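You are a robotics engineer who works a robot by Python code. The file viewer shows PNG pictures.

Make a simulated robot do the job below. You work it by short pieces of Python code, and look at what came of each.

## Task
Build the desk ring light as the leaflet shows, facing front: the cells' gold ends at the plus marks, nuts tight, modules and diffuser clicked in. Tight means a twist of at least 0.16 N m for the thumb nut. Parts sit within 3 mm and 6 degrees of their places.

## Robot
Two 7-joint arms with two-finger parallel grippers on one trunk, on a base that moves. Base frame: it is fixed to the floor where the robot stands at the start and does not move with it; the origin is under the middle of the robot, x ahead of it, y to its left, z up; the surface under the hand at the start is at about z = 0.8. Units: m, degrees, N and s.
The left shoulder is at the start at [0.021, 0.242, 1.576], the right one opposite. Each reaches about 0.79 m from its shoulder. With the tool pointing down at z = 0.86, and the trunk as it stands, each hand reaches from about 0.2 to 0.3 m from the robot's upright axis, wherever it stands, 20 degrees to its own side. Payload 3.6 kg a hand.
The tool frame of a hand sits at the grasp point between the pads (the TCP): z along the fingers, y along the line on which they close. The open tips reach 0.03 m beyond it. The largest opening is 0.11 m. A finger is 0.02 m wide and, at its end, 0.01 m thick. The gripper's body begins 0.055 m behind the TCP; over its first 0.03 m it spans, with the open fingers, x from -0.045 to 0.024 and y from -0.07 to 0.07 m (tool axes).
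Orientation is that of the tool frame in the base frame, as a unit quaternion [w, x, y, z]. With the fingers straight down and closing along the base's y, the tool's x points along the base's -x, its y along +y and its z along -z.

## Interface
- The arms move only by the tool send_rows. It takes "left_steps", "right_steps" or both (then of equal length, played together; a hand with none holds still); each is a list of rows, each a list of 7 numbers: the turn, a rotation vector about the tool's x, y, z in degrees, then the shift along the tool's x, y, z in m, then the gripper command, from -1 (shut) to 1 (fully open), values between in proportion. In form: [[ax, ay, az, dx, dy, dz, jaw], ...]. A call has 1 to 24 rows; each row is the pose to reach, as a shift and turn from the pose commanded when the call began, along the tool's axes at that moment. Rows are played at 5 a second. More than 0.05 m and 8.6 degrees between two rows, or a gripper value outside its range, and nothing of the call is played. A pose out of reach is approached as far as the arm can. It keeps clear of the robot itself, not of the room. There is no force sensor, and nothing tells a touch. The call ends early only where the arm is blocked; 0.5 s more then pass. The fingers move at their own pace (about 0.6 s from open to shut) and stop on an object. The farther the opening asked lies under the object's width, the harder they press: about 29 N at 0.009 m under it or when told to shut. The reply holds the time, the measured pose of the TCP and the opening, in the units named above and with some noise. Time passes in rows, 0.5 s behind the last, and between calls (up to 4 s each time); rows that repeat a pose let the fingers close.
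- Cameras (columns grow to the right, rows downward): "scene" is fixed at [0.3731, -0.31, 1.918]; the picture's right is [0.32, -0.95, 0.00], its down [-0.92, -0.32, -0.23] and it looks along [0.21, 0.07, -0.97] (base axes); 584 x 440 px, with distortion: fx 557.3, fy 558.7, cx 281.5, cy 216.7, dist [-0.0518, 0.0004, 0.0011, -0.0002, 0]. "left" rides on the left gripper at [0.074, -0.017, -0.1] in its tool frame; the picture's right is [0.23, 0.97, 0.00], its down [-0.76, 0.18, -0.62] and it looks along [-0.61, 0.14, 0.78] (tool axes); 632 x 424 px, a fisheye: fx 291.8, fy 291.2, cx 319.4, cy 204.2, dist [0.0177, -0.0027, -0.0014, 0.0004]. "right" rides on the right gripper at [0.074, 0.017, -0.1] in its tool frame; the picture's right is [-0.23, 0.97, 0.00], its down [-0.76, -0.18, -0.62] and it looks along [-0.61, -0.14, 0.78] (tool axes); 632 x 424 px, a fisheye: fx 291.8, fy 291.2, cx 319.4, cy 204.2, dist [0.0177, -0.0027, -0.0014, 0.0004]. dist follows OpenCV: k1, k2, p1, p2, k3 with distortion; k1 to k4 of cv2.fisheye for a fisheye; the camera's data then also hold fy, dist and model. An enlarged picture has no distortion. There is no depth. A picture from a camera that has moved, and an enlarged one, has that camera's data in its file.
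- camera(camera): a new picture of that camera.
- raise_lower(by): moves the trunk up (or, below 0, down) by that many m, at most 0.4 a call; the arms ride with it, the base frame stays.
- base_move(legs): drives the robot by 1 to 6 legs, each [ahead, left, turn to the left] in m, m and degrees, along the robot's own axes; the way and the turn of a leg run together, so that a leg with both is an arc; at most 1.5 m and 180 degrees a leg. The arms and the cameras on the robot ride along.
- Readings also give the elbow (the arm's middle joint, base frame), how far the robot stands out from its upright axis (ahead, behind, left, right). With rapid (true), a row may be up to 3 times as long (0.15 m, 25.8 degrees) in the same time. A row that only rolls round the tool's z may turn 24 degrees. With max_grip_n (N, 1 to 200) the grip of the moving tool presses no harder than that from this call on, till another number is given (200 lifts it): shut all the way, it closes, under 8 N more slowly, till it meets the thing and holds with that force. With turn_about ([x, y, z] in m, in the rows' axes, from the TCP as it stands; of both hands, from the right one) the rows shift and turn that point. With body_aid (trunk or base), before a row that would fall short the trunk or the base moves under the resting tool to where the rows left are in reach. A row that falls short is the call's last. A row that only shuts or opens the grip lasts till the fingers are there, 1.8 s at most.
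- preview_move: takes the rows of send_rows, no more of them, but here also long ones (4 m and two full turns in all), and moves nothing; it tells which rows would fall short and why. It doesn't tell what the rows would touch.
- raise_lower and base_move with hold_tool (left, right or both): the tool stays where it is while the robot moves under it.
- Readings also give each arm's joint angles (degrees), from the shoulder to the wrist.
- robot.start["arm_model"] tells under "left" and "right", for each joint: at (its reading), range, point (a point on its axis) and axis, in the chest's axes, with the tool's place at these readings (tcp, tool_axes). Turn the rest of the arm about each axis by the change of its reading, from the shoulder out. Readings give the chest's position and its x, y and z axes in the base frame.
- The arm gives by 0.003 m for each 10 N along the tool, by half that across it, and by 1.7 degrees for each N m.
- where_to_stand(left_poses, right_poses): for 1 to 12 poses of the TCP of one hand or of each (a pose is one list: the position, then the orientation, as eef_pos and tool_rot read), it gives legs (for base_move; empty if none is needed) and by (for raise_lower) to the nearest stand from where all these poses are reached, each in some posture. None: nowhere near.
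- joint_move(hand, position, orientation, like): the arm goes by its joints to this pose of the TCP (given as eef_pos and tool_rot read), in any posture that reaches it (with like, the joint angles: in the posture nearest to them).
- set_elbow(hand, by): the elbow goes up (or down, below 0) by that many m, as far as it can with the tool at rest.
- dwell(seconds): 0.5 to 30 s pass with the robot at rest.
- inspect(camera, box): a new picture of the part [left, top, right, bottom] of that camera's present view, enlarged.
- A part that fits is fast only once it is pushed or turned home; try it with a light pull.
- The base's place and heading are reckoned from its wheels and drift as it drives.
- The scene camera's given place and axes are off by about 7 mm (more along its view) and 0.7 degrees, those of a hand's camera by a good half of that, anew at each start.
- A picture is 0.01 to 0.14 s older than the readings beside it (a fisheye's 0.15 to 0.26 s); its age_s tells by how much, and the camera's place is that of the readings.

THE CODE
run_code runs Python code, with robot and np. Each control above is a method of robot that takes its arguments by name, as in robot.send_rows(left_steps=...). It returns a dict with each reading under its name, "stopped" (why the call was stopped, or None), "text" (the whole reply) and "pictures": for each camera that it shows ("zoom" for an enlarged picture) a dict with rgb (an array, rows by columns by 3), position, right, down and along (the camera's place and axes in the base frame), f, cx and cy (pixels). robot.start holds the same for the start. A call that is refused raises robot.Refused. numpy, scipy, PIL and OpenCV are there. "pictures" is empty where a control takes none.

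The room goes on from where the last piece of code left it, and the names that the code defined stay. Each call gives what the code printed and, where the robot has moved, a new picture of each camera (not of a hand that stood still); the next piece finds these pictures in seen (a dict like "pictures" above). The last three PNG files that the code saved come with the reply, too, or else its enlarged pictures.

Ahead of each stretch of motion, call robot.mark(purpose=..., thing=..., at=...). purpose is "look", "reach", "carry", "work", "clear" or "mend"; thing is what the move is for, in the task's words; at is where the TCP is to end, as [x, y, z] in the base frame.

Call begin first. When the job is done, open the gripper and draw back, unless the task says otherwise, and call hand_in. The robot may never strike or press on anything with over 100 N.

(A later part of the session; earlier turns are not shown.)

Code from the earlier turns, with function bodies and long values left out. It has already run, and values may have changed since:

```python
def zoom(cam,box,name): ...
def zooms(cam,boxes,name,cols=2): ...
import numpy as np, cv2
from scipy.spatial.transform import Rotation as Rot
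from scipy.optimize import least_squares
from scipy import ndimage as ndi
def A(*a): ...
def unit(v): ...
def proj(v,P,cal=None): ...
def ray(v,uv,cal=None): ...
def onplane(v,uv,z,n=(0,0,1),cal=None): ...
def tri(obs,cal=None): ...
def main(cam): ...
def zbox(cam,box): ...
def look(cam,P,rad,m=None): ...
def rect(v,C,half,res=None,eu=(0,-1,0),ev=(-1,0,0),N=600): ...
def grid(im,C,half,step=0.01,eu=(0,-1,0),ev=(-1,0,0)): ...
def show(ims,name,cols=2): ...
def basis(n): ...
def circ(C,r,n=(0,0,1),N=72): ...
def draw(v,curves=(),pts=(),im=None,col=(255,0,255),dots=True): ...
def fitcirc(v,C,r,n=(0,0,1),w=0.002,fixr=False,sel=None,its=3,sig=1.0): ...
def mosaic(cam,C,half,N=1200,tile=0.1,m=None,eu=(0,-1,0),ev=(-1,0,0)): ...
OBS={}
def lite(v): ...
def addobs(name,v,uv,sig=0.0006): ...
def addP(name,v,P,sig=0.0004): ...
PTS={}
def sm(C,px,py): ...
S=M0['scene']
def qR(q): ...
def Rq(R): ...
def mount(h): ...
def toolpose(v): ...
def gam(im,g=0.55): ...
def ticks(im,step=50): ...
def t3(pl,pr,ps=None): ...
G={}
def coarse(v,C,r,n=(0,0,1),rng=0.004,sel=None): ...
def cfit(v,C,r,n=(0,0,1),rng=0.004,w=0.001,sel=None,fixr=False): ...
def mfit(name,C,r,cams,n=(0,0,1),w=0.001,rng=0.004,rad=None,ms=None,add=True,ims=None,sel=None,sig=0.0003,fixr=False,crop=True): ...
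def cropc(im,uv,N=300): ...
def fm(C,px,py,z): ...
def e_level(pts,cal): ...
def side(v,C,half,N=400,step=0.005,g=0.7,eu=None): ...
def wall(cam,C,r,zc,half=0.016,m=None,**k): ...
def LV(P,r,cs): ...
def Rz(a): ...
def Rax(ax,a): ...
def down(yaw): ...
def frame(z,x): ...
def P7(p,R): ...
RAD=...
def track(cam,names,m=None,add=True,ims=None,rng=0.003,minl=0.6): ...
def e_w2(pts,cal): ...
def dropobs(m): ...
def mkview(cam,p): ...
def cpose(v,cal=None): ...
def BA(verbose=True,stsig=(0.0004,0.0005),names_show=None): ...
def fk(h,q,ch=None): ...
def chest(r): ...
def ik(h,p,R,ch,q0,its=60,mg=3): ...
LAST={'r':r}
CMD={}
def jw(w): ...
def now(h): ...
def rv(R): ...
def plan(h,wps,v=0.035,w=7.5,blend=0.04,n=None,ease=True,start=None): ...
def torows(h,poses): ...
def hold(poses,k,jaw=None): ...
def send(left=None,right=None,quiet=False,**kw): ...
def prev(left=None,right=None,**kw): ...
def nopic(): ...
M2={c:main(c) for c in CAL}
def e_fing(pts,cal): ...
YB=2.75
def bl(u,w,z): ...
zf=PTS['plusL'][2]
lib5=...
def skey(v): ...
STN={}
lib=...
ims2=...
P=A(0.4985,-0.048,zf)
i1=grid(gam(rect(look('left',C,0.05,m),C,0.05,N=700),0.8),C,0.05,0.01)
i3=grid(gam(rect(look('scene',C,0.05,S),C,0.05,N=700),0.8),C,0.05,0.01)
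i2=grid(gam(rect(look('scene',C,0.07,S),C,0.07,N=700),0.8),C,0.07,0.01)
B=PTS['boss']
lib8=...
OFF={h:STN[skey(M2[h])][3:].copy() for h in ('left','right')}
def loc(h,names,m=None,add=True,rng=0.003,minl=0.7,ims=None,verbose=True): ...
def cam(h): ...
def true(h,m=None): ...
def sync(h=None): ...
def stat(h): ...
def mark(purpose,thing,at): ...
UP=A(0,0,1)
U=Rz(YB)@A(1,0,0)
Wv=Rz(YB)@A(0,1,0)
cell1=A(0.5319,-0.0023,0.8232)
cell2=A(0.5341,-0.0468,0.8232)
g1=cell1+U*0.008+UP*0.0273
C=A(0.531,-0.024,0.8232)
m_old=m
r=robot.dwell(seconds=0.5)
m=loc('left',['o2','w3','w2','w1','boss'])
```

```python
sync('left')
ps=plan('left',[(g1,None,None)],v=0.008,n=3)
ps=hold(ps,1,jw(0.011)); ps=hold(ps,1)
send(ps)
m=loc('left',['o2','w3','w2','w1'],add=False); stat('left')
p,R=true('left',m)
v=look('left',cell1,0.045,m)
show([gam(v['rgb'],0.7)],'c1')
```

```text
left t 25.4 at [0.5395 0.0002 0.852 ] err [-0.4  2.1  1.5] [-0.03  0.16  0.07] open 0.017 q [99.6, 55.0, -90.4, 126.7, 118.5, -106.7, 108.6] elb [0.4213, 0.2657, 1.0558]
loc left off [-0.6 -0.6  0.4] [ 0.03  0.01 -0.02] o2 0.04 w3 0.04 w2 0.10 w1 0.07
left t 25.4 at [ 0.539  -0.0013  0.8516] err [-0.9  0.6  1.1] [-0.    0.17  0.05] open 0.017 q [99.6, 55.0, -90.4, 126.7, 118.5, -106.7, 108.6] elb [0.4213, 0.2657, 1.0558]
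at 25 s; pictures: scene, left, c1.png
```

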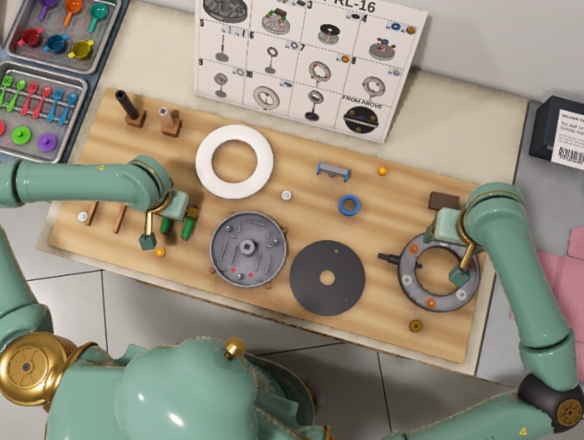

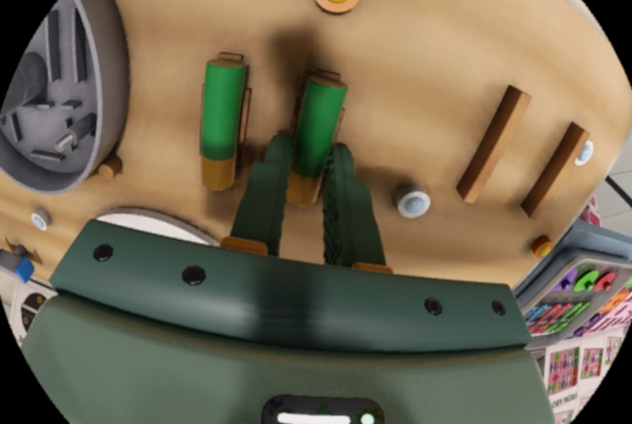

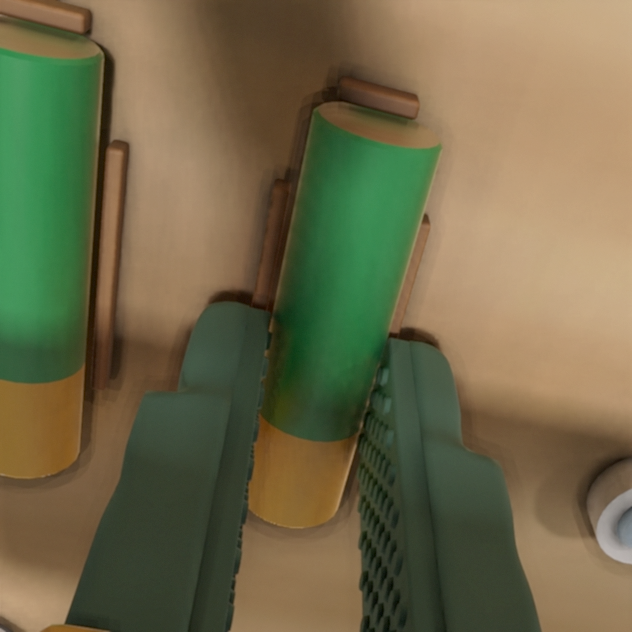

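```python
sync('left'); p0=CMD['left'][0]
cT=A(0.0071,0,0.0284)   # cell centre in the tool frame
bayR=bl(-0.017,-0.036,0.8173+0.0092); bayL=bl(-0.017,0.036,0.8173+0.0092)
Rb=down(YB-180); t=bayR-Rb@cT
mark('carry','cell',t)
send(plan('left',[(p0+UP*0.015,None,None)],v=0.008,n=2),quiet=True)
v=look('left',true('left')[0]+down(YB)@cT,0.04); print(LAST['r']['left_opening'])
assert LAST['r']['left_opening']>0.015
mid=(p0+t)/2; mid[2]=0.915
ps=plan('left',[(A(p0[0]-0.003,p0[1]-0.01,0.905),down(YB-20),None),(mid,down(YB-90),None),(A(t[0],t[1]+0.005,0.91),down(YB-172),None),(t+UP*0.018,Rb,None,0.6)],v=0.025,w=10,blend=0.02)
print(len(ps)); prev(ps,rapid=True)
show([gam(v['rgb'],0.7)],'c1')
```

```text
0.017
22
22 rows: every row is in reach
at 26 s; pictures: scene, left, c1.png
```

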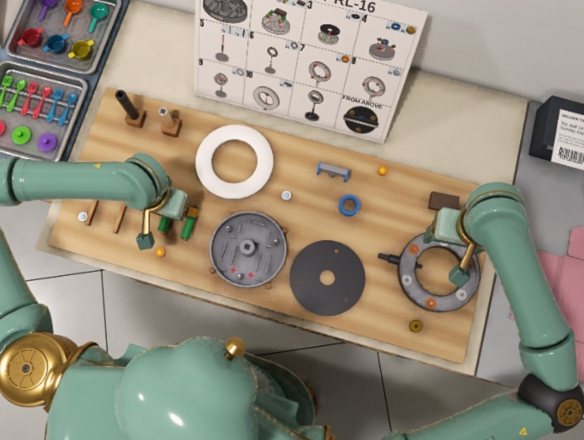

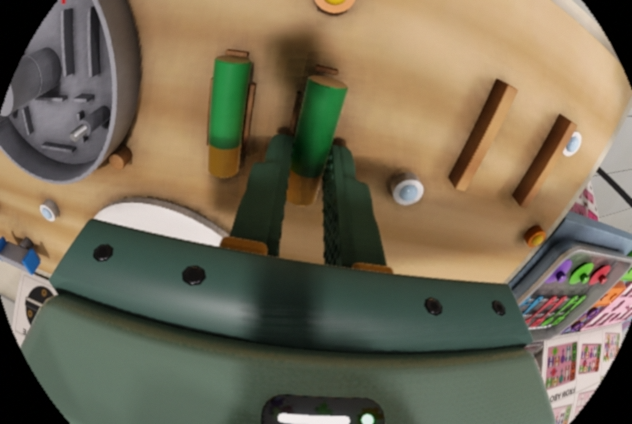

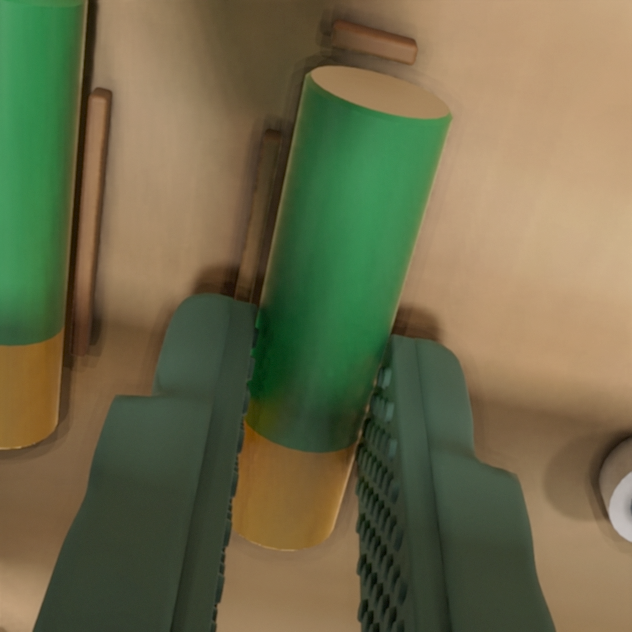

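```python
send(hold(ps,1),rapid=True)
ims=[]
m=loc('left',['w2','blue','o3','nut2','nut3','pa','pf','boss','diffO','o1','w1'],ims=ims); stat('left')
p,R=true('left',m)
def cyl(C,ax,r,L): return [circ(A(C)+A(ax)*s*L/2,r,ax,36) for s in (-1,1)]
def box(C,R,d):
    c=[A(C)+R@(A(d)*A(a,b,z)/2) for z in (-1,1) for a,b in ((-1,-1),(1,-1),(1,1),(-1,1),(-1,-1))]
    return [np.array(c[:5]),np.array(c[5:])]+[np.array([c[i],c[i+5]]) for i in range(4)]
def ribs(w):
    out=[]
    for du,dw,d in ((0,0.0106,(0.04,0.002,0.008)),(0,-0.0106,(0.04,0.002,0.008)),(0.0344,0,(0.002,0.011,0.008)),(-0.0344,0,(0.002,0.011,0.008))):
        out+=box(bl(-0.017+du,w+dw,0.8173+0.004),Rz(YB),d)
    return out
v=look('left',bayR+UP*0.01+U*0.01,0.04,m)
im=draw(v,ribs(-0.036),im=gam(v['rgb'],0.7),dots=False); im=draw(v,cyl(p+R@(cT+A(0.0005,0,0)),R[:,0],0.0091,0.0643),im=im,col=(255,255,0))
show([im],'c1')
```

```text
left t 31.0 at [ 0.4962 -0.2148  0.8722] err [-1.2 -0.1 -0.7] [-0.28  0.05  0.39] open 0.017 q [86.8, 12.3, -74.6, 116.9, 130.3, -137.4, -24.4] elb [0.5205, 0.0631, 0.979]
loc left off [-0.5 -0.1  2.2] [0.01 0.   0.01] boss 0.06 o1 0.07
left t 31.0 at [ 0.4962 -0.2143  0.8741] err [-1.1  0.4  1.2] [-0.27  0.05  0.4 ] open 0.017 q [86.8, 12.3, -74.6, 116.9, 130.3, -137.4, -24.4] elb [0.5205, 0.0631, 0.979]
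at 31 s; pictures: scene, left, c1.png
```

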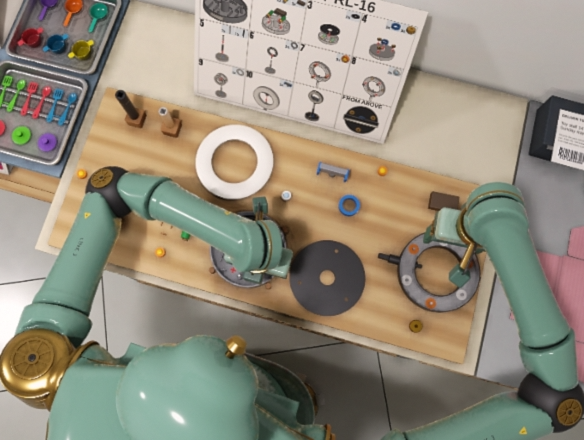

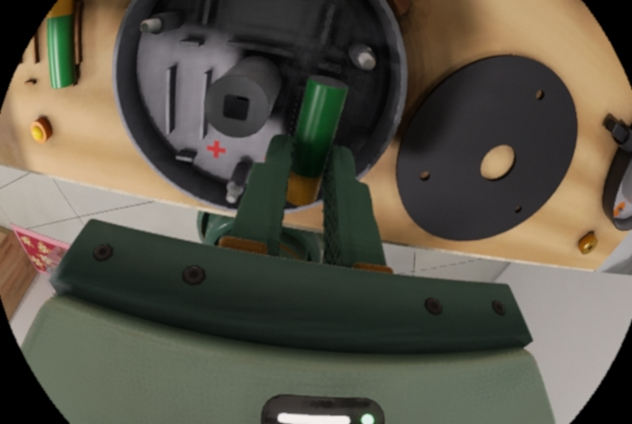

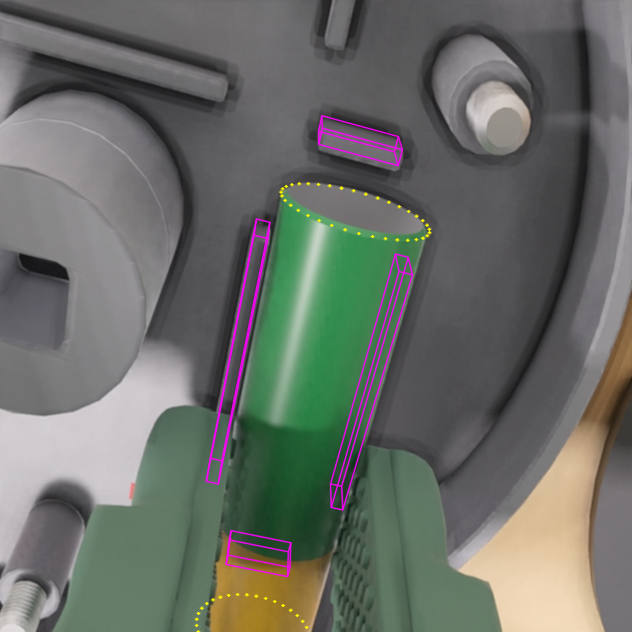

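```python
sync('left')
t2=t.copy(); t2[2]=0.8645
send(hold(plan('left',[(t2,Rb,None)],n=2),1))
m=loc('left',['boss','o1','nut1'],add=False); stat('left')
p,R=true('left',m)
v=look('left',bayR+UP*0.01+U*0.025,0.02,m)
im=draw(v,ribs(-0.036),im=gam(v['rgb'],0.7),dots=False); im=draw(v,cyl(p+R@(cT+A(0.0005,0,0)),R[:,0],0.0091,0.0643),im=im,col=(255,255,0))
show([im],'c1')
```

```text
left t 31.8 at [ 0.4964 -0.2135  0.8643] err [-0.9  1.1 -0.2] [ 0.33 -0.28 -0.08] open 0.017 q [85.6, 12.2, -75.4, 116.6, 128.7, -137.8, -25.1] elb [0.5171, 0.0635, 0.9727]
loc left off [ 0.2 -0.9  2.3] [-0.07  0.   -0.07] boss 0.17 o1 0.05 nut1 0.19
left t 31.8 at [ 0.4972 -0.2143  0.8644] err [-0.2  0.4 -0.1] [ 0.26 -0.28 -0.14] open 0.017 q [85.6, 12.2, -75.4, 116.6, 128.7, -137.8, -25.1] elb [0.5171, 0.0635, 0.9727]
at 32 s; pictures: scene, left, c1.png
```

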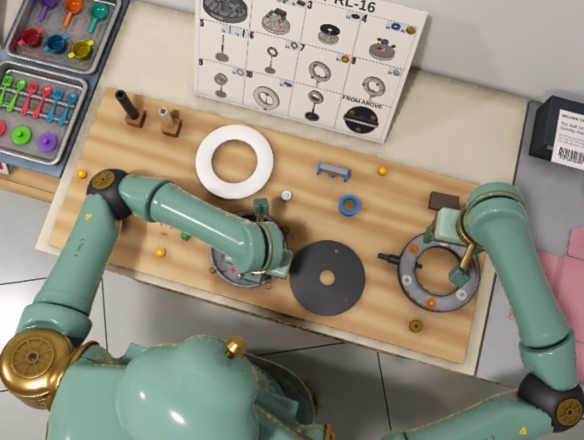

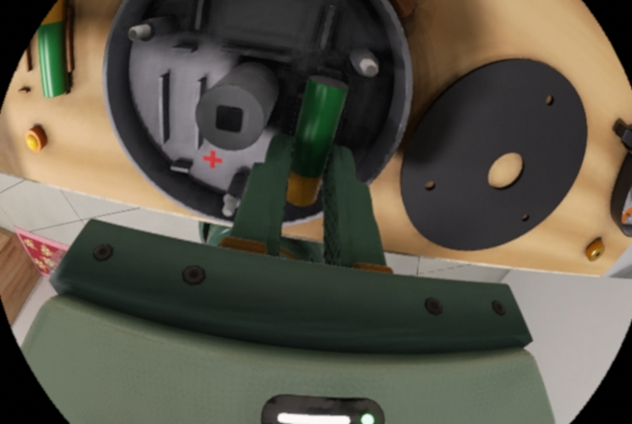

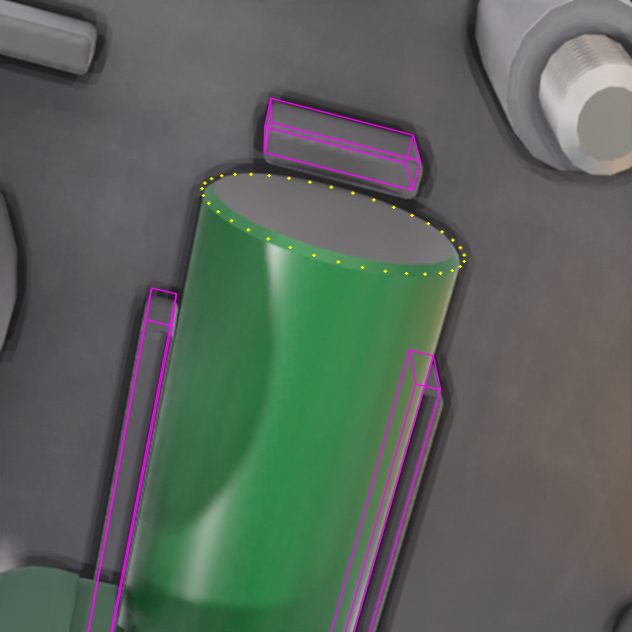

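```python
def syncp(h):
    CMD[h]=(true(h)[0],CMD[h][1])
t3=t.copy(); t3[2]=0.8558
ps=plan('left',[(t3,Rb,None)],n=2); ps=hold(ps,1); ps=hold(ps,1,jw(0.024))
send(ps)
m=loc('left',['boss','o1','nut1'],add=False); stat('left')
v=look('left',bayR+U*0.01,0.04,m)
im=draw(v,cyl(bayR+U*0.0005,U,0.0091,0.0643),im=gam(v['rgb'],0.7),col=(255,255,0))
show([im],'c1')
```

```text
left t 33.0 at [ 0.4993 -0.2145  0.8546] err [ 2.   0.1 -1.2] [ 0.29 -0.09 -0.08] open 0.0244 q [83.9, 12.3, -75.5, 116.3, 126.9, -137.6, -26.0] elb [0.5116, 0.0642, 0.9641]
loc left off [-1.3 -1.6  1.9] [-0.07 -0.01 -0.04] boss 0.33 o1 0.39 nut1 0.05
left t 33.0 at [ 0.4978 -0.2153  0.8542] err [ 0.4 -0.7 -1.6] [ 0.22 -0.1  -0.12] open 0.0244 q [83.9, 12.3, -75.5, 116.3, 126.9, -137.6, -26.0] elb [0.5116, 0.0642, 0.9641]
at 33 s; pictures: scene, left, c1.png
```

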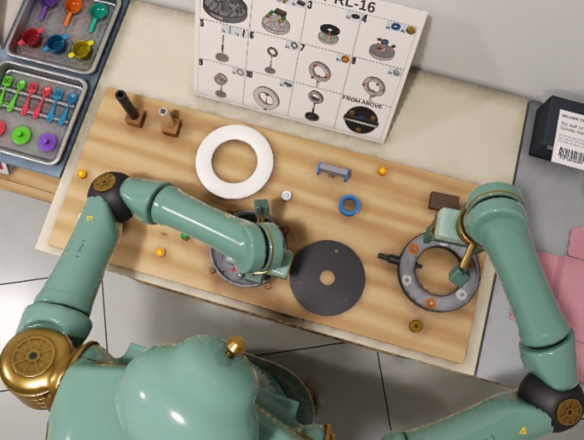

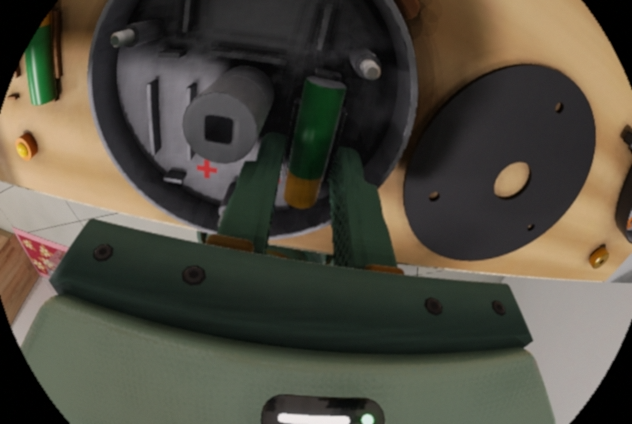

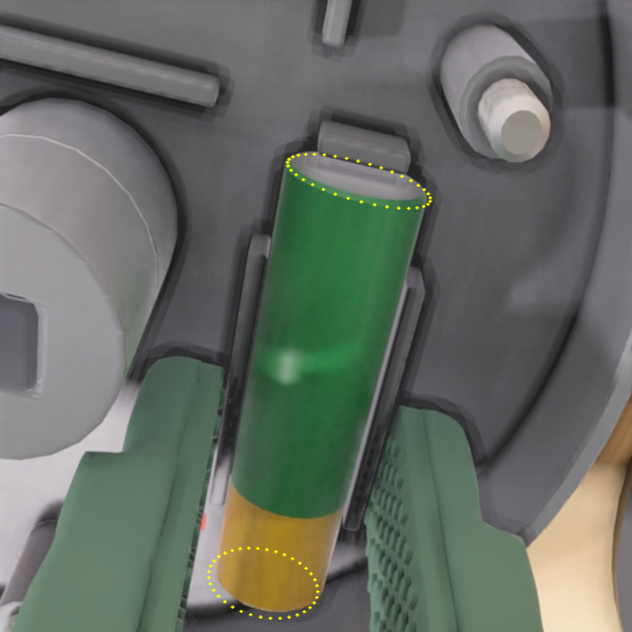

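```python
g2=cell2+U*0.008+UP*0.027
mark('reach','cell',g2)
p0=CMD['left'][0]
ps=plan('left',[(A(p0[0],p0[1],0.915),None,None),(A(g2[0],g2[1],0.915),None,jw(0.032)),(g2+UP*0.016,None,None,0.7)],v=0.03,blend=0.02)
send(hold(ps,1))
ims=[]
m=loc('left',['o1','w1','w3','boss','o2','nut1'],ims=ims); stat('left')
C=A(0.531,-0.044,0.8232)
sb=track('scene',['boss'],add=False)
show([grid(gam(rect(look('left',C,0.05,m),C,0.05,N=700),0.8),C,0.05,0.01)],'c1')
```

```text
left t 35.7 at [ 0.5437 -0.0491  0.8677] err [ 1.7 -2.7  1.5] [ 0.06 -0.21 -0.2 ] open 0.032 q [81.2, 42.9, -65.4, 124.8, 129.3, -134.5, -50.7] elb [0.4536, 0.2195, 0.9831]
no landmarks
left t 35.7 at [ 0.5437 -0.0491  0.8677] err [ 1.7 -2.7  1.5] [ 0.06 -0.21 -0.2 ] open 0.032 q [81.2, 42.9, -65.4, 124.8, 129.3, -134.5, -50.7] elb [0.4536, 0.2195, 0.9831]
boss   d [0.68 0.49 0.  ] r 13.87 inl 0.66
at 36 s; pictures: scene, left, c1.png
```

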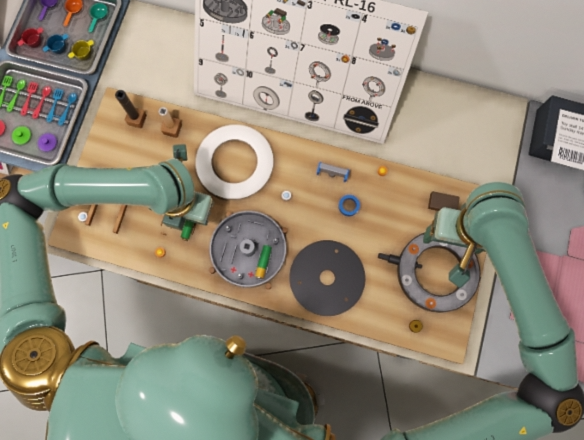

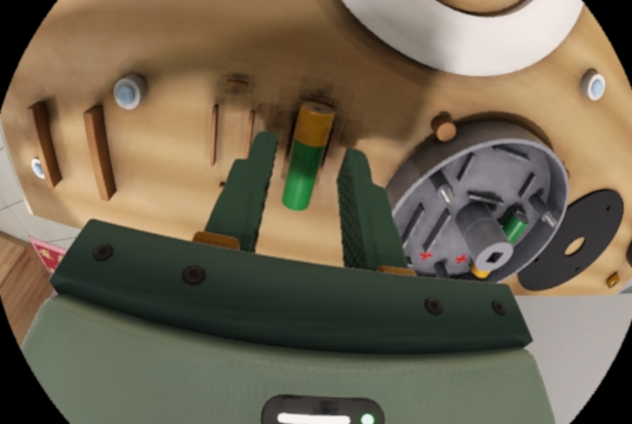

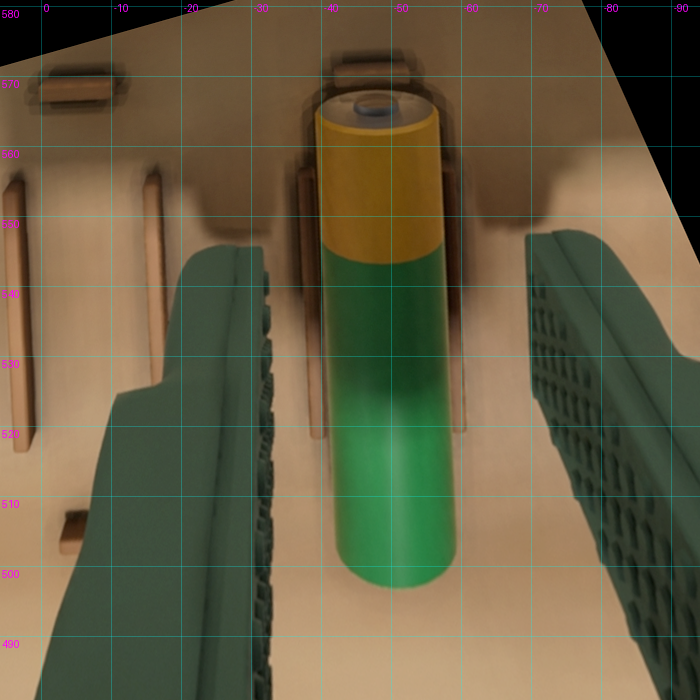

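```python
ims=[]
m=loc('left',['w1','w3','w2','nut1'],ims=ims,rng=0.007); stat('left')
C=A(0.531,-0.044,0.8232)
show([grid(gam(rect(look('left',C,0.05,m),C,0.05,N=700),0.8),C,0.05,0.01)],'c1')
show(ims,'c2',4)
```

```text
loc left off [-0.5  0.9  4.9] [ 0. -0.  0.] w1 0.02 w2 0.01
left t 35.7 at [ 0.5446 -0.0466  0.8707] err [ 2.5 -0.2  4.5] [ 0.06 -0.21 -0.19] open 0.032 q [81.2, 42.9, -65.4, 124.8, 129.3, -134.5, -50.7] elb [0.4536, 0.2195, 0.9831]
at 36 s; pictures: c1.png, c2.png
```

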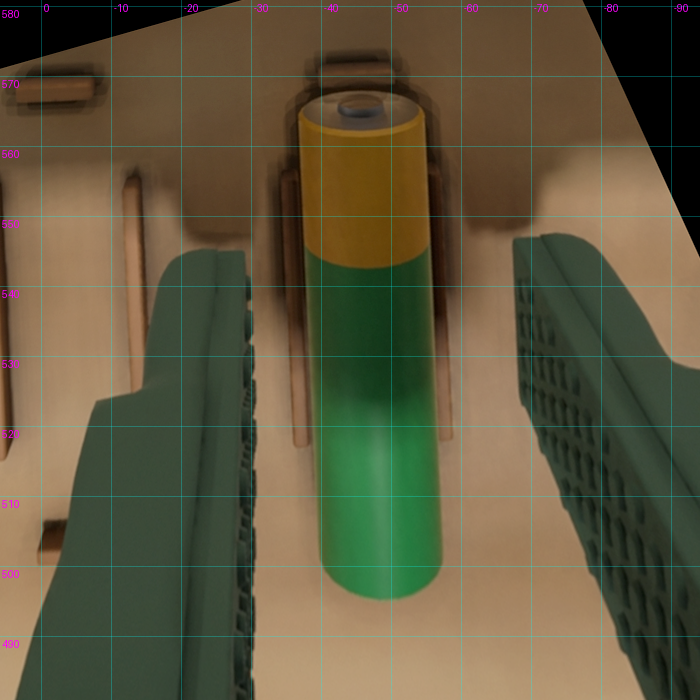

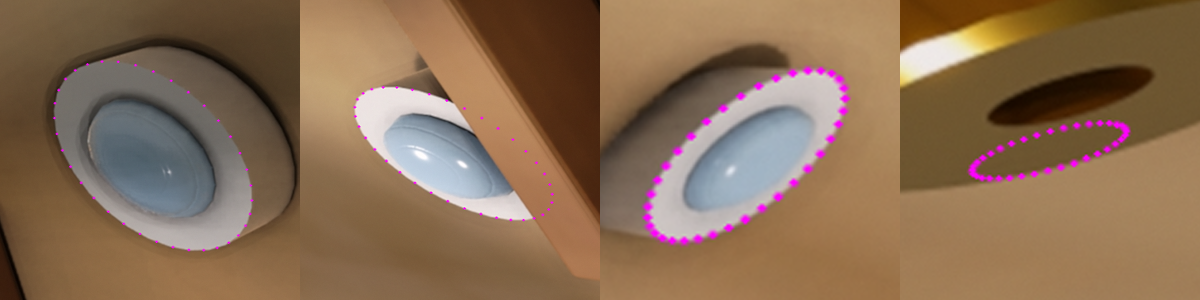

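```python
dropobs(m); print(m['pos'])
r=robot.dwell(seconds=0.5); LAST['r']=r
m=loc('left',['w1','w3','w2','nut1'],rng=0.003,minl=0.5); stat('left'); print(m['pos'],r['chest position'],r['chest axes'],r['left_eef_pos'])
print(fk('left',r['left_joint angles'],chest(r))[0])
nopic()
```

```text
[ 0.6179 -0.0271  0.9661]
loc left off [-1.9  2.   6.2] [0. 0. 0.] w1 0.01
left t 36.2 at [ 0.5431 -0.0454  0.8722] err [1. 1. 6.] [ 0.08 -0.26 -0.17] open 0.032 q [81.2, 43.0, -65.4, 124.9, 129.3, -134.5, -50.6] elb [0.4545, 0.2204, 0.9818]
[ 0.6177 -0.027   0.9664] [0.2021, -0.2164, 1.0758] [[0.9643, -0.0032, -0.2647], [0.0034, 1.0, 0.0001], [0.2647, -0.0009, 0.9643]] [0.5453, -0.0465, 0.865]
[ 0.5444 -0.0461  0.8654]
at 36 s; pictures: scene, x.png
```

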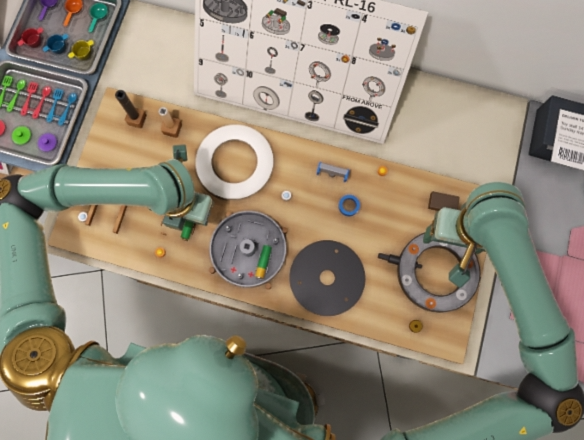

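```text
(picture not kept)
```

```python
dropobs(m); OFF['left']=A(0,0,0.002)
ims=[]
m=loc('left',['w1','w3','w2','nut1','diffO','boss'],rng=0.008,minl=0.45,ims=ims,add=False); stat('left')
ims=[]
m=loc('left',['w1','w3','w2','nut1','diffO','boss'],rng=0.003,minl=0.45,ims=ims,add=False); stat('left')
show(ims,'c2',4)
```

```text
loc left off [-1.   0.5  0.2] [-0.04 -0.02 -0.02] w1 0.07 w3 0.12 w2 0.22 nut1 0.06 diffO 0.30 boss 0.38
left t 36.2 at [ 0.544  -0.0469  0.8662] err [ 1.9 -0.5  0. ] [ 0.04 -0.28 -0.19] open 0.032 q [81.2, 43.0, -65.4, 124.9, 129.3, -134.5, -50.6] elb [0.4545, 0.2204, 0.9818]
loc left off [-1.   0.5  0.2] [-0.04 -0.02 -0.02] w1 0.05 w3 0.11 w2 0.18 nut1 0.05 diffO 0.26 boss 0.40
left t 36.2 at [ 0.544  -0.0469  0.8663] err [ 1.9 -0.5  0.1] [ 0.04 -0.28 -0.19] open 0.032 q [81.2, 43.0, -65.4, 124.9, 129.3, -134.5, -50.6] elb [0.4545, 0.2204, 0.9818]
at 36 s; pictures: c2.png
```

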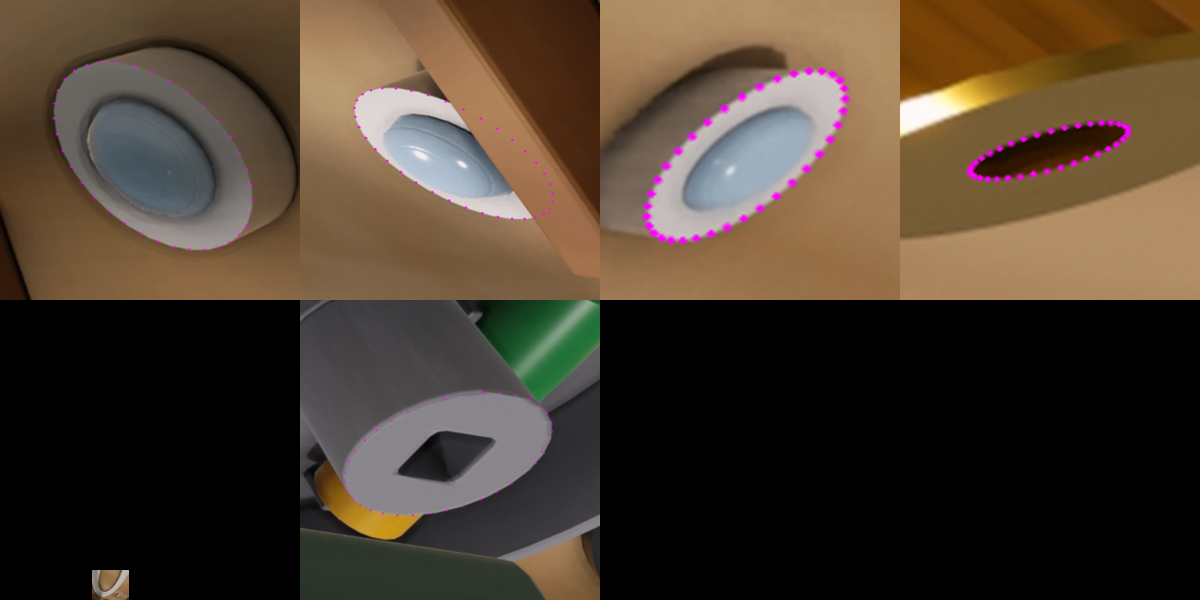

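```python
def settle():
    LAST['r']=robot.dwell(seconds=0.5)
for n in OBS: OBS[n]=[o for o in OBS[n] if not (o[0]['cam']=='left' and o[0].get('ep',0)==1 and o[0]['pos'][2]<0.98 and o[0]['pos'][1]<-0.1)]
syncp('left')
ps=plan('left',[(g2-UP*0.0004,None,None)],n=3); ps=hold(ps,1,jw(0.011)); ps=hold(ps,2)
send(ps)
m=loc('left',['w1','w3','w2','nut1'],rng=0.005,minl=0.45,add=False); stat('left')
p,R=true('left',m)
v=look('left',cell2,0.045,m)
im=draw(v,cyl(cell2-U*0.0005,U,0.0091,0.0643),im=gam(v['rgb'],0.7),col=(255,255,0))
f=cfit(v,cell2+U*0.0316,0.009,n=U,rng=0.002); print(f, R.T@(f[0]-p))
show([im],'c1')
```

```text
left t 38.1 at [ 0.5413 -0.0457  0.8499] err [-0.8  0.7  0.1] [ 0.25 -0.26 -0.11] open 0.0166 q [77.3, 42.5, -64.1, 125.0, 126.5, -135.2, -51.0] elb [0.4491, 0.2171, 0.9637]
loc left off [ 0.  -1.7  0.4] [-0.01 -0.05 -0.11] w1 0.18 w3 0.29 w2 0.35 nut1 0.24
left t 38.1 at [ 0.5423 -0.0479  0.8501] err [ 0.2 -1.5  0.3] [ 0.24 -0.31 -0.22] open 0.0166 q [77.3, 42.5, -64.1, 125.0, 126.5, -135.2, -51.0] elb [0.4491, 0.2171, 0.9637]
(array([ 0.5657, -0.0463,  0.8251]), np.float64(0.009067573264955905), np.float64(0.38333333333333336), 0.06487689056491833) [ 0.0233 -0.0005  0.0251]
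at 38 s; pictures: scene, left, c1.png
```

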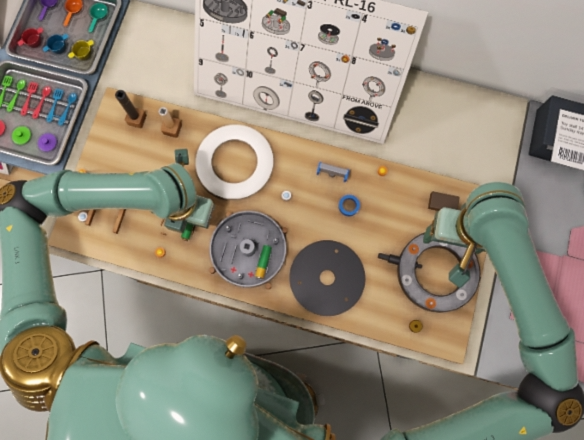

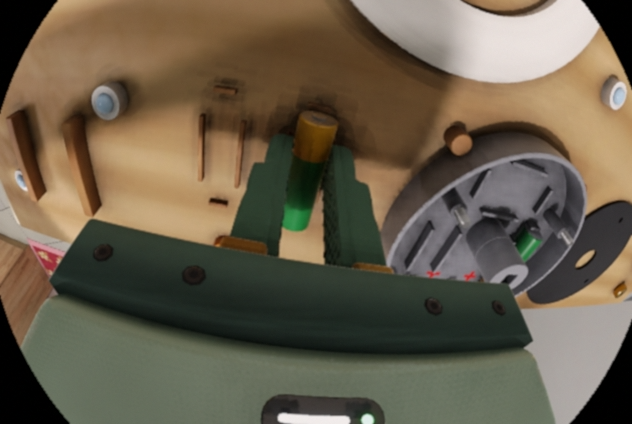

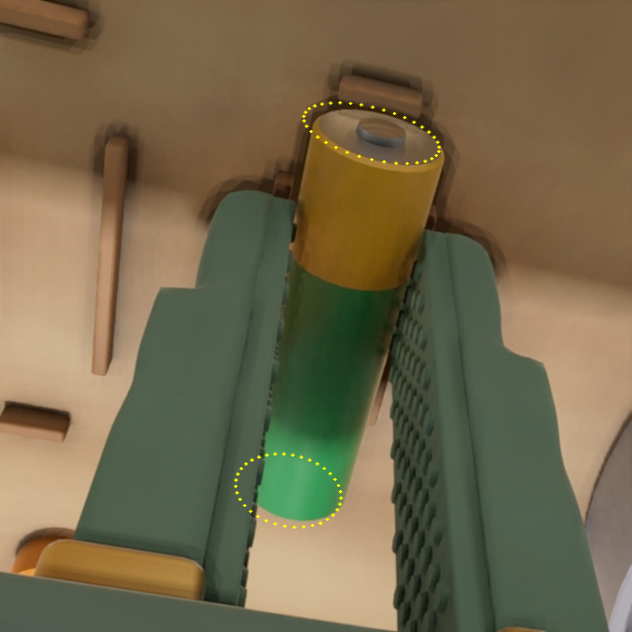

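```python
f=track('scene',['boss'],add=False)['boss'][1]; 
B=A(f[0][0],f[0][1],PTS['boss'][2]); OBS['boss0']=OBS.pop('boss'); PTS['boss0']=PTS['boss'].copy(); PTS['boss']=B.copy()
syncp('left'); p0=CMD['left'][0]
cT=A(-0.0093,0,0.027); bayL=bl(-0.017,0.036,0.8173+0.0092); Rb=down(YB); t=bayL-Rb@cT
mark('carry','cell',t)
mid=(p0+t)/2; mid[2]=0.915
ps=plan('left',[(p0+UP*0.02,None,None,0.5),(A(p0[0]-0.003,p0[1]-0.005,0.905),down(YB-160),None),(mid,down(YB-90),None),(A(t[0],t[1]+0.003,0.91),down(YB-8),None),(t+UP*0.014,Rb,None,0.7)],v=0.025,w=10.5,blend=0.015)
print(len(ps)); send(ps,rapid=True,quiet=True); settle()
m=loc('left',['o1','w1','w2','blue','nut1','o3','o2','w3'],rng=0.005); stat('left')
p,R=true('left',m)
v=look('left',bayL+UP*0.01-U*0.015,0.03,m)
im=draw(v,ribs(0.036),im=gam(v['rgb'],0.7),dots=False); im=draw(v,cyl(p+R@(cT-A(0.0005,0,0)),R[:,0],0.0091,0.0643),im=im,col=(255,255,0))
show([im],'c1')
```

```text
boss   d [0.68 0.49 0.  ] r 13.87 inl 0.68 
22
loc left off [-0.3 -0.5  0.5] [ 0.01  0.   -0.  ] o1 0.03 w1 0.09 o2 0.06
left t 43.4 at [ 0.4929 -0.1419  0.8663] err [ 0.5  0.4 -1.2] [ 0.25 -0.22 -0.33] open 0.0166 q [116.9, 26.5, -104.9, 127.3, 119.5, -91.2, 128.8] elb [0.5076, 0.1375, 1.1199]
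at 43 s; pictures: scene, left, c1.png
```

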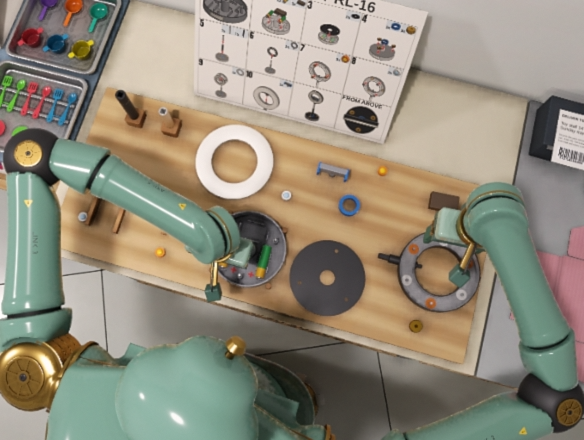

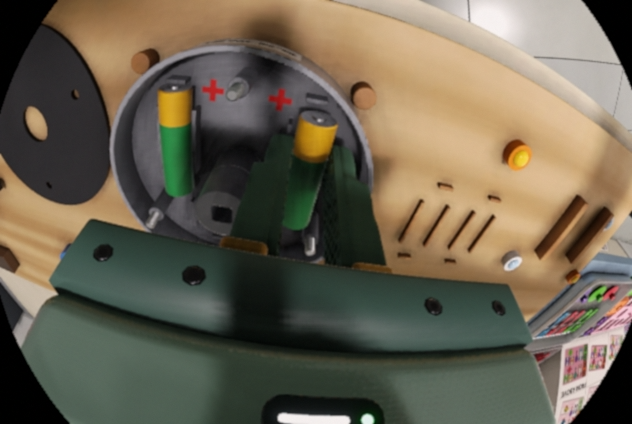

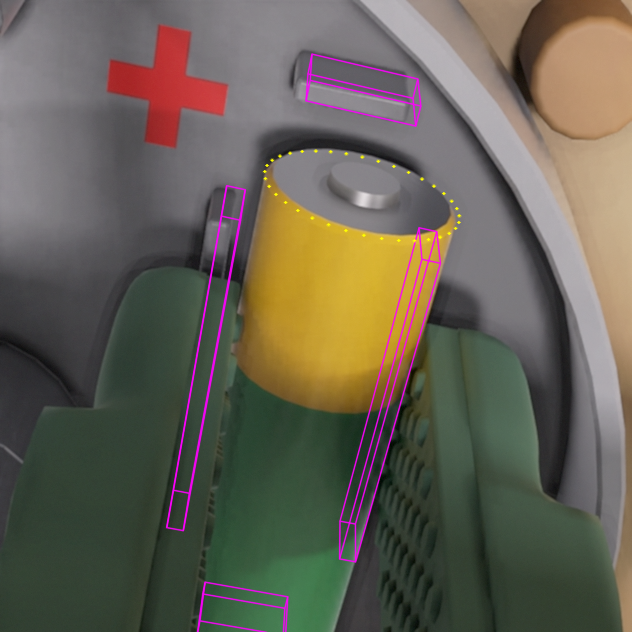

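```python
def plus(camn,P,m):
    v=look(camn,P,0.012,m); N=200; half=0.01; im=rect(v,P,half,N=N).astype(float); k=(im[...,0]>1.8*im[...,1])&(im[...,0]>60)
    lab,n=ndi.label(k); i=np.argmax(np.bincount(lab.ravel())[1:])+1; y,x=ndi.center_of_mass(lab==i)
    return A(P)+A(-(y-(N-1)/2),-(x-(N-1)/2),0)*2*half/N,(lab==i).sum()*(2*half/N*1000)**2
a,ar=plus('left',PTS['plusL'],m); b,br=plus('left',PTS['plusR'],m); print(a,b,ar,br,np.degrees(np.arctan2(-(a-b)[0],(a-b)[1])))
a0,b0=PTS['plusL'],PTS['plusR']; print(a0,b0,np.degrees(np.arctan2(-(a0-b0)[0],(a0-b0)[1])))
v=look('left',B-UP*0.02,0.08,m); f=cfit(v,A(B[0],B[1],0.8388),0.072,rng=0.002); print(f)
for n in ('sF','sR'):
    v=look('scene',G[n],0.008); f=cfit(v,G[n],0.002,rng=0.002,w=0.0005); print(n,f,G[n])
nopic()
```

```text
[ 0.4736 -0.1624  0.818 ] [ 0.4759 -0.1984  0.818 ] 69.89000000000001 69.87000000000002 3.645343352284494
[ 0.473  -0.1616  0.818 ] [ 0.4745 -0.1976  0.818 ] 2.363029458952918
(array([ 0.5212, -0.1773,  0.8388]), np.float64(0.07258907985006158), np.float64(0.7416666666666667), 0.11588281277673743)
sF (array([ 0.4647, -0.1804,  0.8486]), np.float64(0.0019853867843115905), np.float64(1.0), 0.025826653510898818) [ 0.4638 -0.1802  0.8486]
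sR (array([ 0.5515, -0.2235,  0.8486]), np.float64(0.0019778762805827865), np.float64(1.0), 0.024896685073906372) [ 0.55   -0.2246  0.8486]
at 43 s; pictures: x.png
```

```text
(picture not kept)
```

```python
def setbase(x,y,yaw):
    global B,YB,U,Wv
    B=A(x,y,B[2]); YB=yaw; U=Rz(YB)@A(1,0,0); Wv=Rz(YB)@A(0,1,0); PTS['boss']=B.copy()
setbase(0.5206,-0.1771,3.65)
for n in ('plusL','plusR'): pass
bayL=bl(-0.017,0.036,0.8265); Rb=down(YB+0.2); t=bayL-down(YB)@cT; t[2]=0.8556
syncp('left')
t1=t.copy(); t1[2]=0.863
ps=plan('left',[(t1,Rb,None)],n=1)+plan('left',[(t,Rb,None)],n=2,start=(t1,Rb)); ps=hold(ps,1); ps=hold(ps,2,jw(0.024))
send(ps)
m=loc('left',['o1','w1','o2'],add=False); stat('left')
v=look('left',bayL-U*0.01,0.04,m)
im=draw(v,cyl(bayL+U*0.0005,U,0.0091,0.0643),im=gam(v['rgb'],0.7),col=(255,255,0))
show([im],'c1')
```

```text
left t 44.9 at [ 0.4913 -0.1407  0.8553] err [-0.8  2.1 -0.3] [ 0.17 -0.08 -0.23] open 0.0242 q [115.7, 26.5, -105.8, 127.5, 117.3, -90.3, 130.1] elb [0.5081, 0.1384, 1.1159]
loc left off [ 0.1 -1.2  1.7] [ 0.01 -0.    0.02] o1 0.09 w1 0.01 o2 0.08
left t 44.9 at [ 0.4917 -0.1415  0.8564] err [-0.4  1.4  0.8] [ 0.18 -0.09 -0.21] open 0.0242 q [115.7, 26.5, -105.8, 127.5, 117.3, -90.3, 130.1] elb [0.5081, 0.1384, 1.1159]
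at 45 s; pictures: scene, left, c1.png
```

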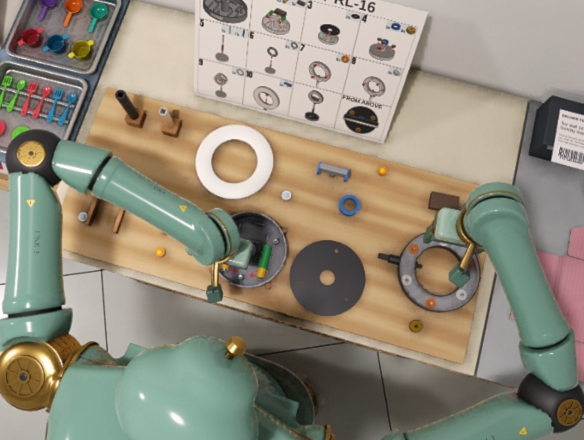

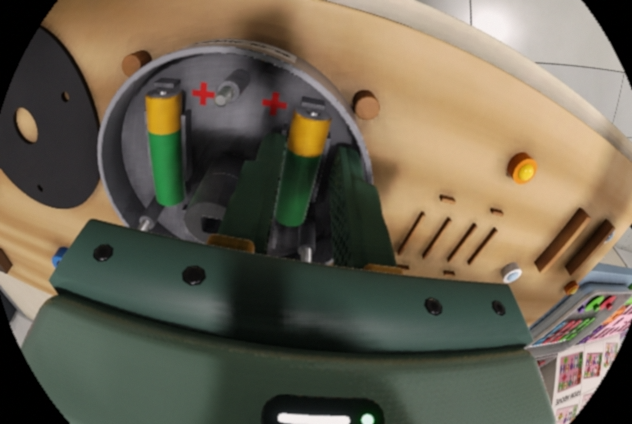

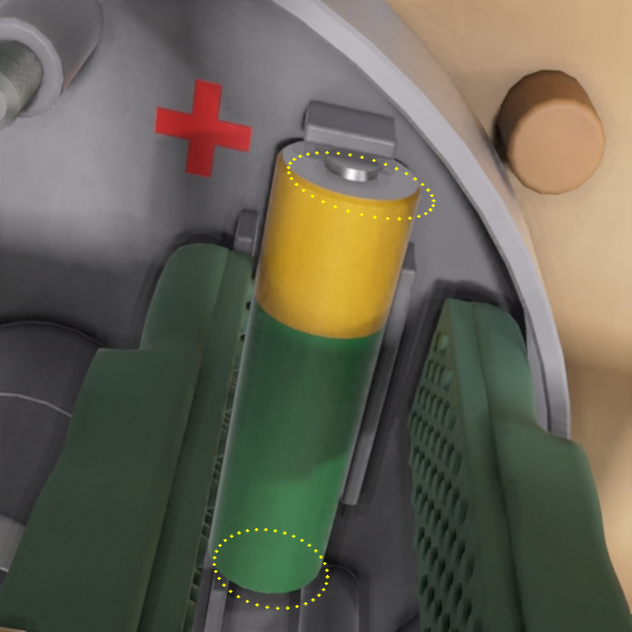

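```python
wt=A(0.7348,-0.5203,0.8138); gw=wt+UP*(0.0095+0.03)
p0=CMD['left'][0]; sync('right'); CMD['right']=(CMD['right'][0],down(7))
pl=plan('left',[(p0+UP*0.02,None,None,0.5),(A(p0[0],p0[1],0.93),None,None),(A(0.56,0.08,0.96),down(3),jw(0.05))],v=0.03,blend=0.02)
pr=plan('right',[(gw+A(-0.005,0,0.06),down(7),jw(0.07)),(gw+UP*0.018,None,None,0.6)],v=0.025,blend=0.02)
prev(pl,pr)
mark('reach','weight',gw)
send(pl,pr,quiet=True); settle(); stat('left')
m=loc('right',['nut2','nut3','pa','pb','pc','blue','o3','w2']); stat('right')
C=wt+UP*0.017
i1=grid(gam(rect(look('right',C,0.045,m),C,0.04,N=700),0.7),C,0.04,0.005)
C=A(B[0],B[1],0.8255); S=main('scene')
i2=grid(gam(rect(look('scene',C,0.08,S),C,0.08,N=700),0.8),C,0.08,0.01)
show([i1,i2],'c1')
```

```text
13 rows: every row is in reach
left t 49.5 at [0.5595 0.0809 0.9617] err [-0.5  0.9  1.7] [ 0.28 -0.13 -0.05] open 0.0502 q [129.0, 65.4, -102.6, 120.2, 140.2, -113.9, 94.7] elb [0.3677, 0.2969, 1.1277]
loc right off [-0.3 -0.5  1. ] [-0.01  0.01  0.02] nut2 0.05 nut3 0.10 pb 0.05 pc 0.04 blue 0.11 o3 0.17
right t 49.5 at [ 0.7335 -0.5206  0.8709] err [-1.3 -0.3 -0.4] [ 0.01 -0.07 -0.11] open 0.0699 q [85.5, 37.4, -56.5, 73.1, 116.8, -132.4, 69.7] elb [0.4699, -0.6322, 0.9981]
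at 49 s; pictures: scene, right, left, c1.png
```

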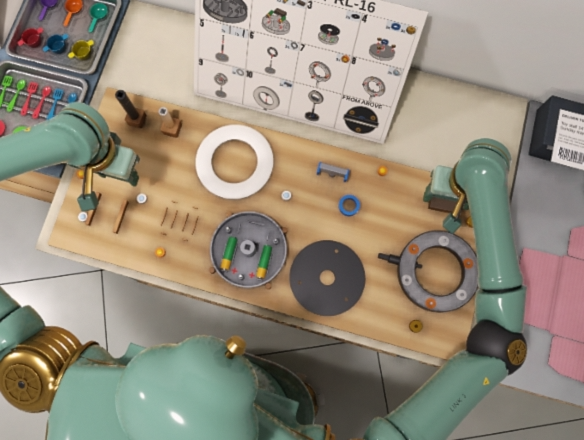

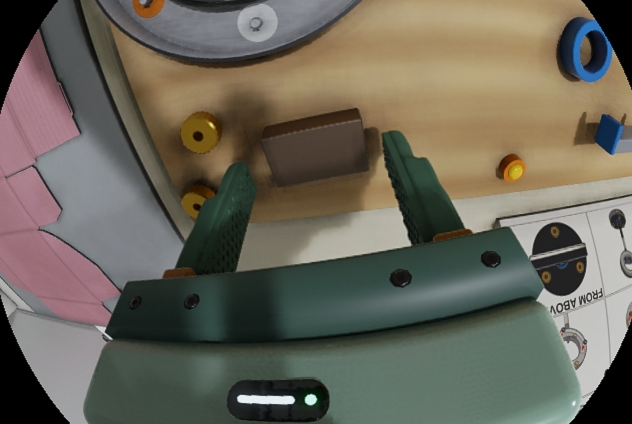

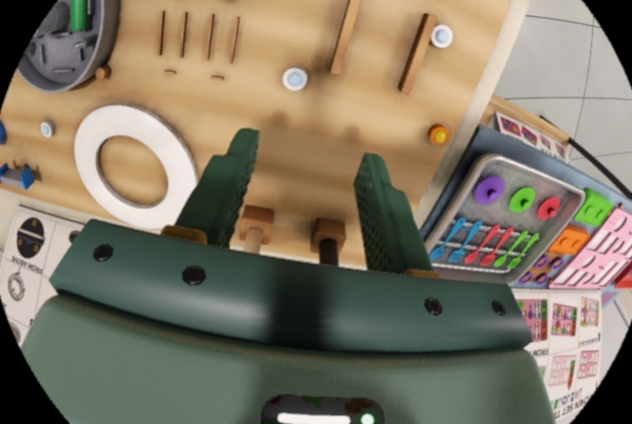

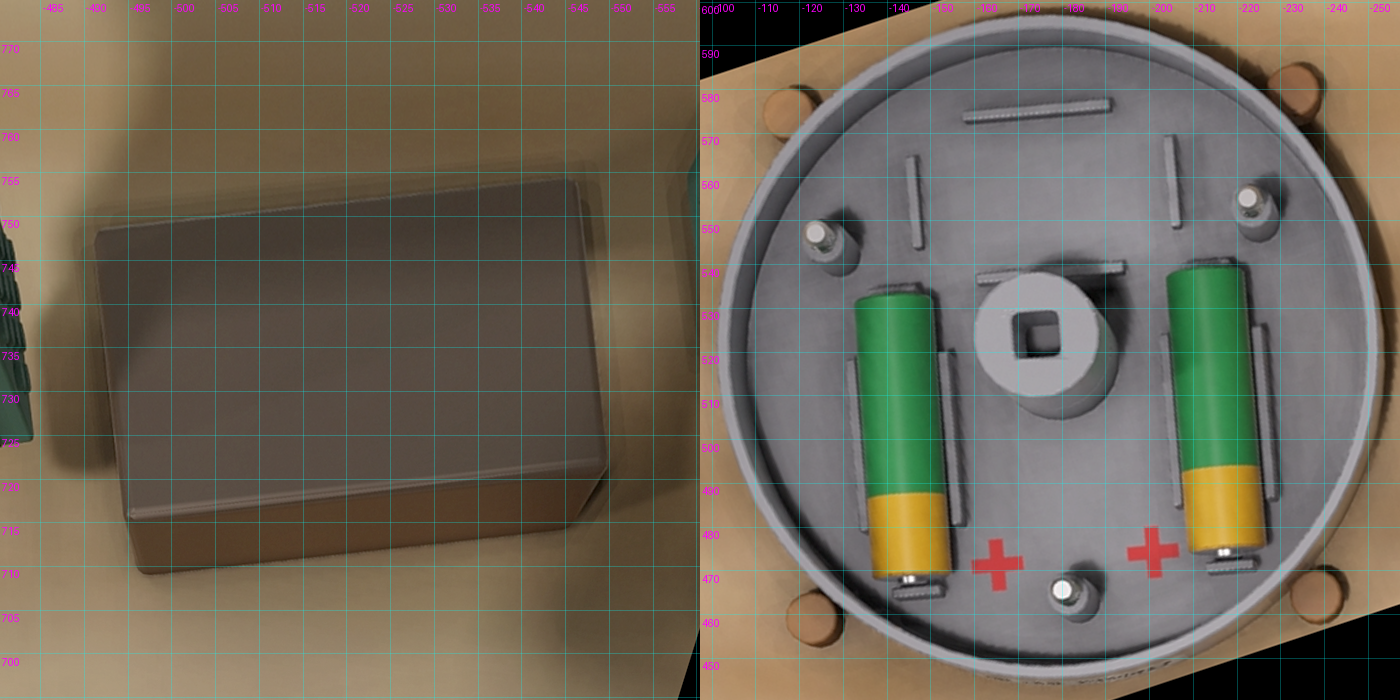

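```python
def basefit(names=('sF','sL','sR'),z=0.8486,r0=0.002):
    S=main('scene'); ob=[]
    for n,a in (('sF',180),('sL',60),('sR',-60)):
        if n not in names: continue
        P=bl(0.056*np.cos(np.radians(a)),0.056*np.sin(np.radians(a)),z)
        f=cfit(look('scene',P,0.008,S),P,r0,rng=0.003,w=0.0005)
        if f[2]>0.8: ob.append((a,f[0]))
    if len(ob)<2: print('basefit: too few',len(ob)); return
    o=least_squares(lambda x: np.concatenate([(x[:2]+0.056*A(np.cos(np.radians(a+x[2])),np.sin(np.radians(a+x[2])))-p[:2]) for a,p in ob]),[B[0],B[1],YB],x_scale=[1e-3,1e-3,1])
    setbase(*o.x); print('base',o.x,len(ob),(abs(o.fun).max()*1000).round(2))
basefit()
syncp('right'); gw=A(0.7348,-0.5204,0.8533)
ps=plan('right',[(gw,down(6),None)],n=3); ps=hold(ps,1,jw(0.046)); ps=hold(ps,2)
send(ps)
m=loc('right',['nut2','pb','pc','blue','o3'],add=False); stat('right')
p,R=true('right',m); wT=R.T@(A(0.7348,-0.5204,0.8223)-p); wT[1]=0; print(wT)
C=wt+UP*0.017
show([grid(gam(rect(look('right',C,0.045,m),C,0.04,N=700),0.7),C,0.04,0.005)],'c1')
```

```text
base [ 0.5195 -0.1782  4.6862] 3 0.01
Traceback (most recent call last):
  File "code55", line 15, in <module>
    send(ps)
    ~~~~^^^^
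Refused: row 1 steps farther than a row can; nothing moved
at 49 s; pictures: scene, 525_zoom.png, 526_zoom.png, 527_zoom.png
```

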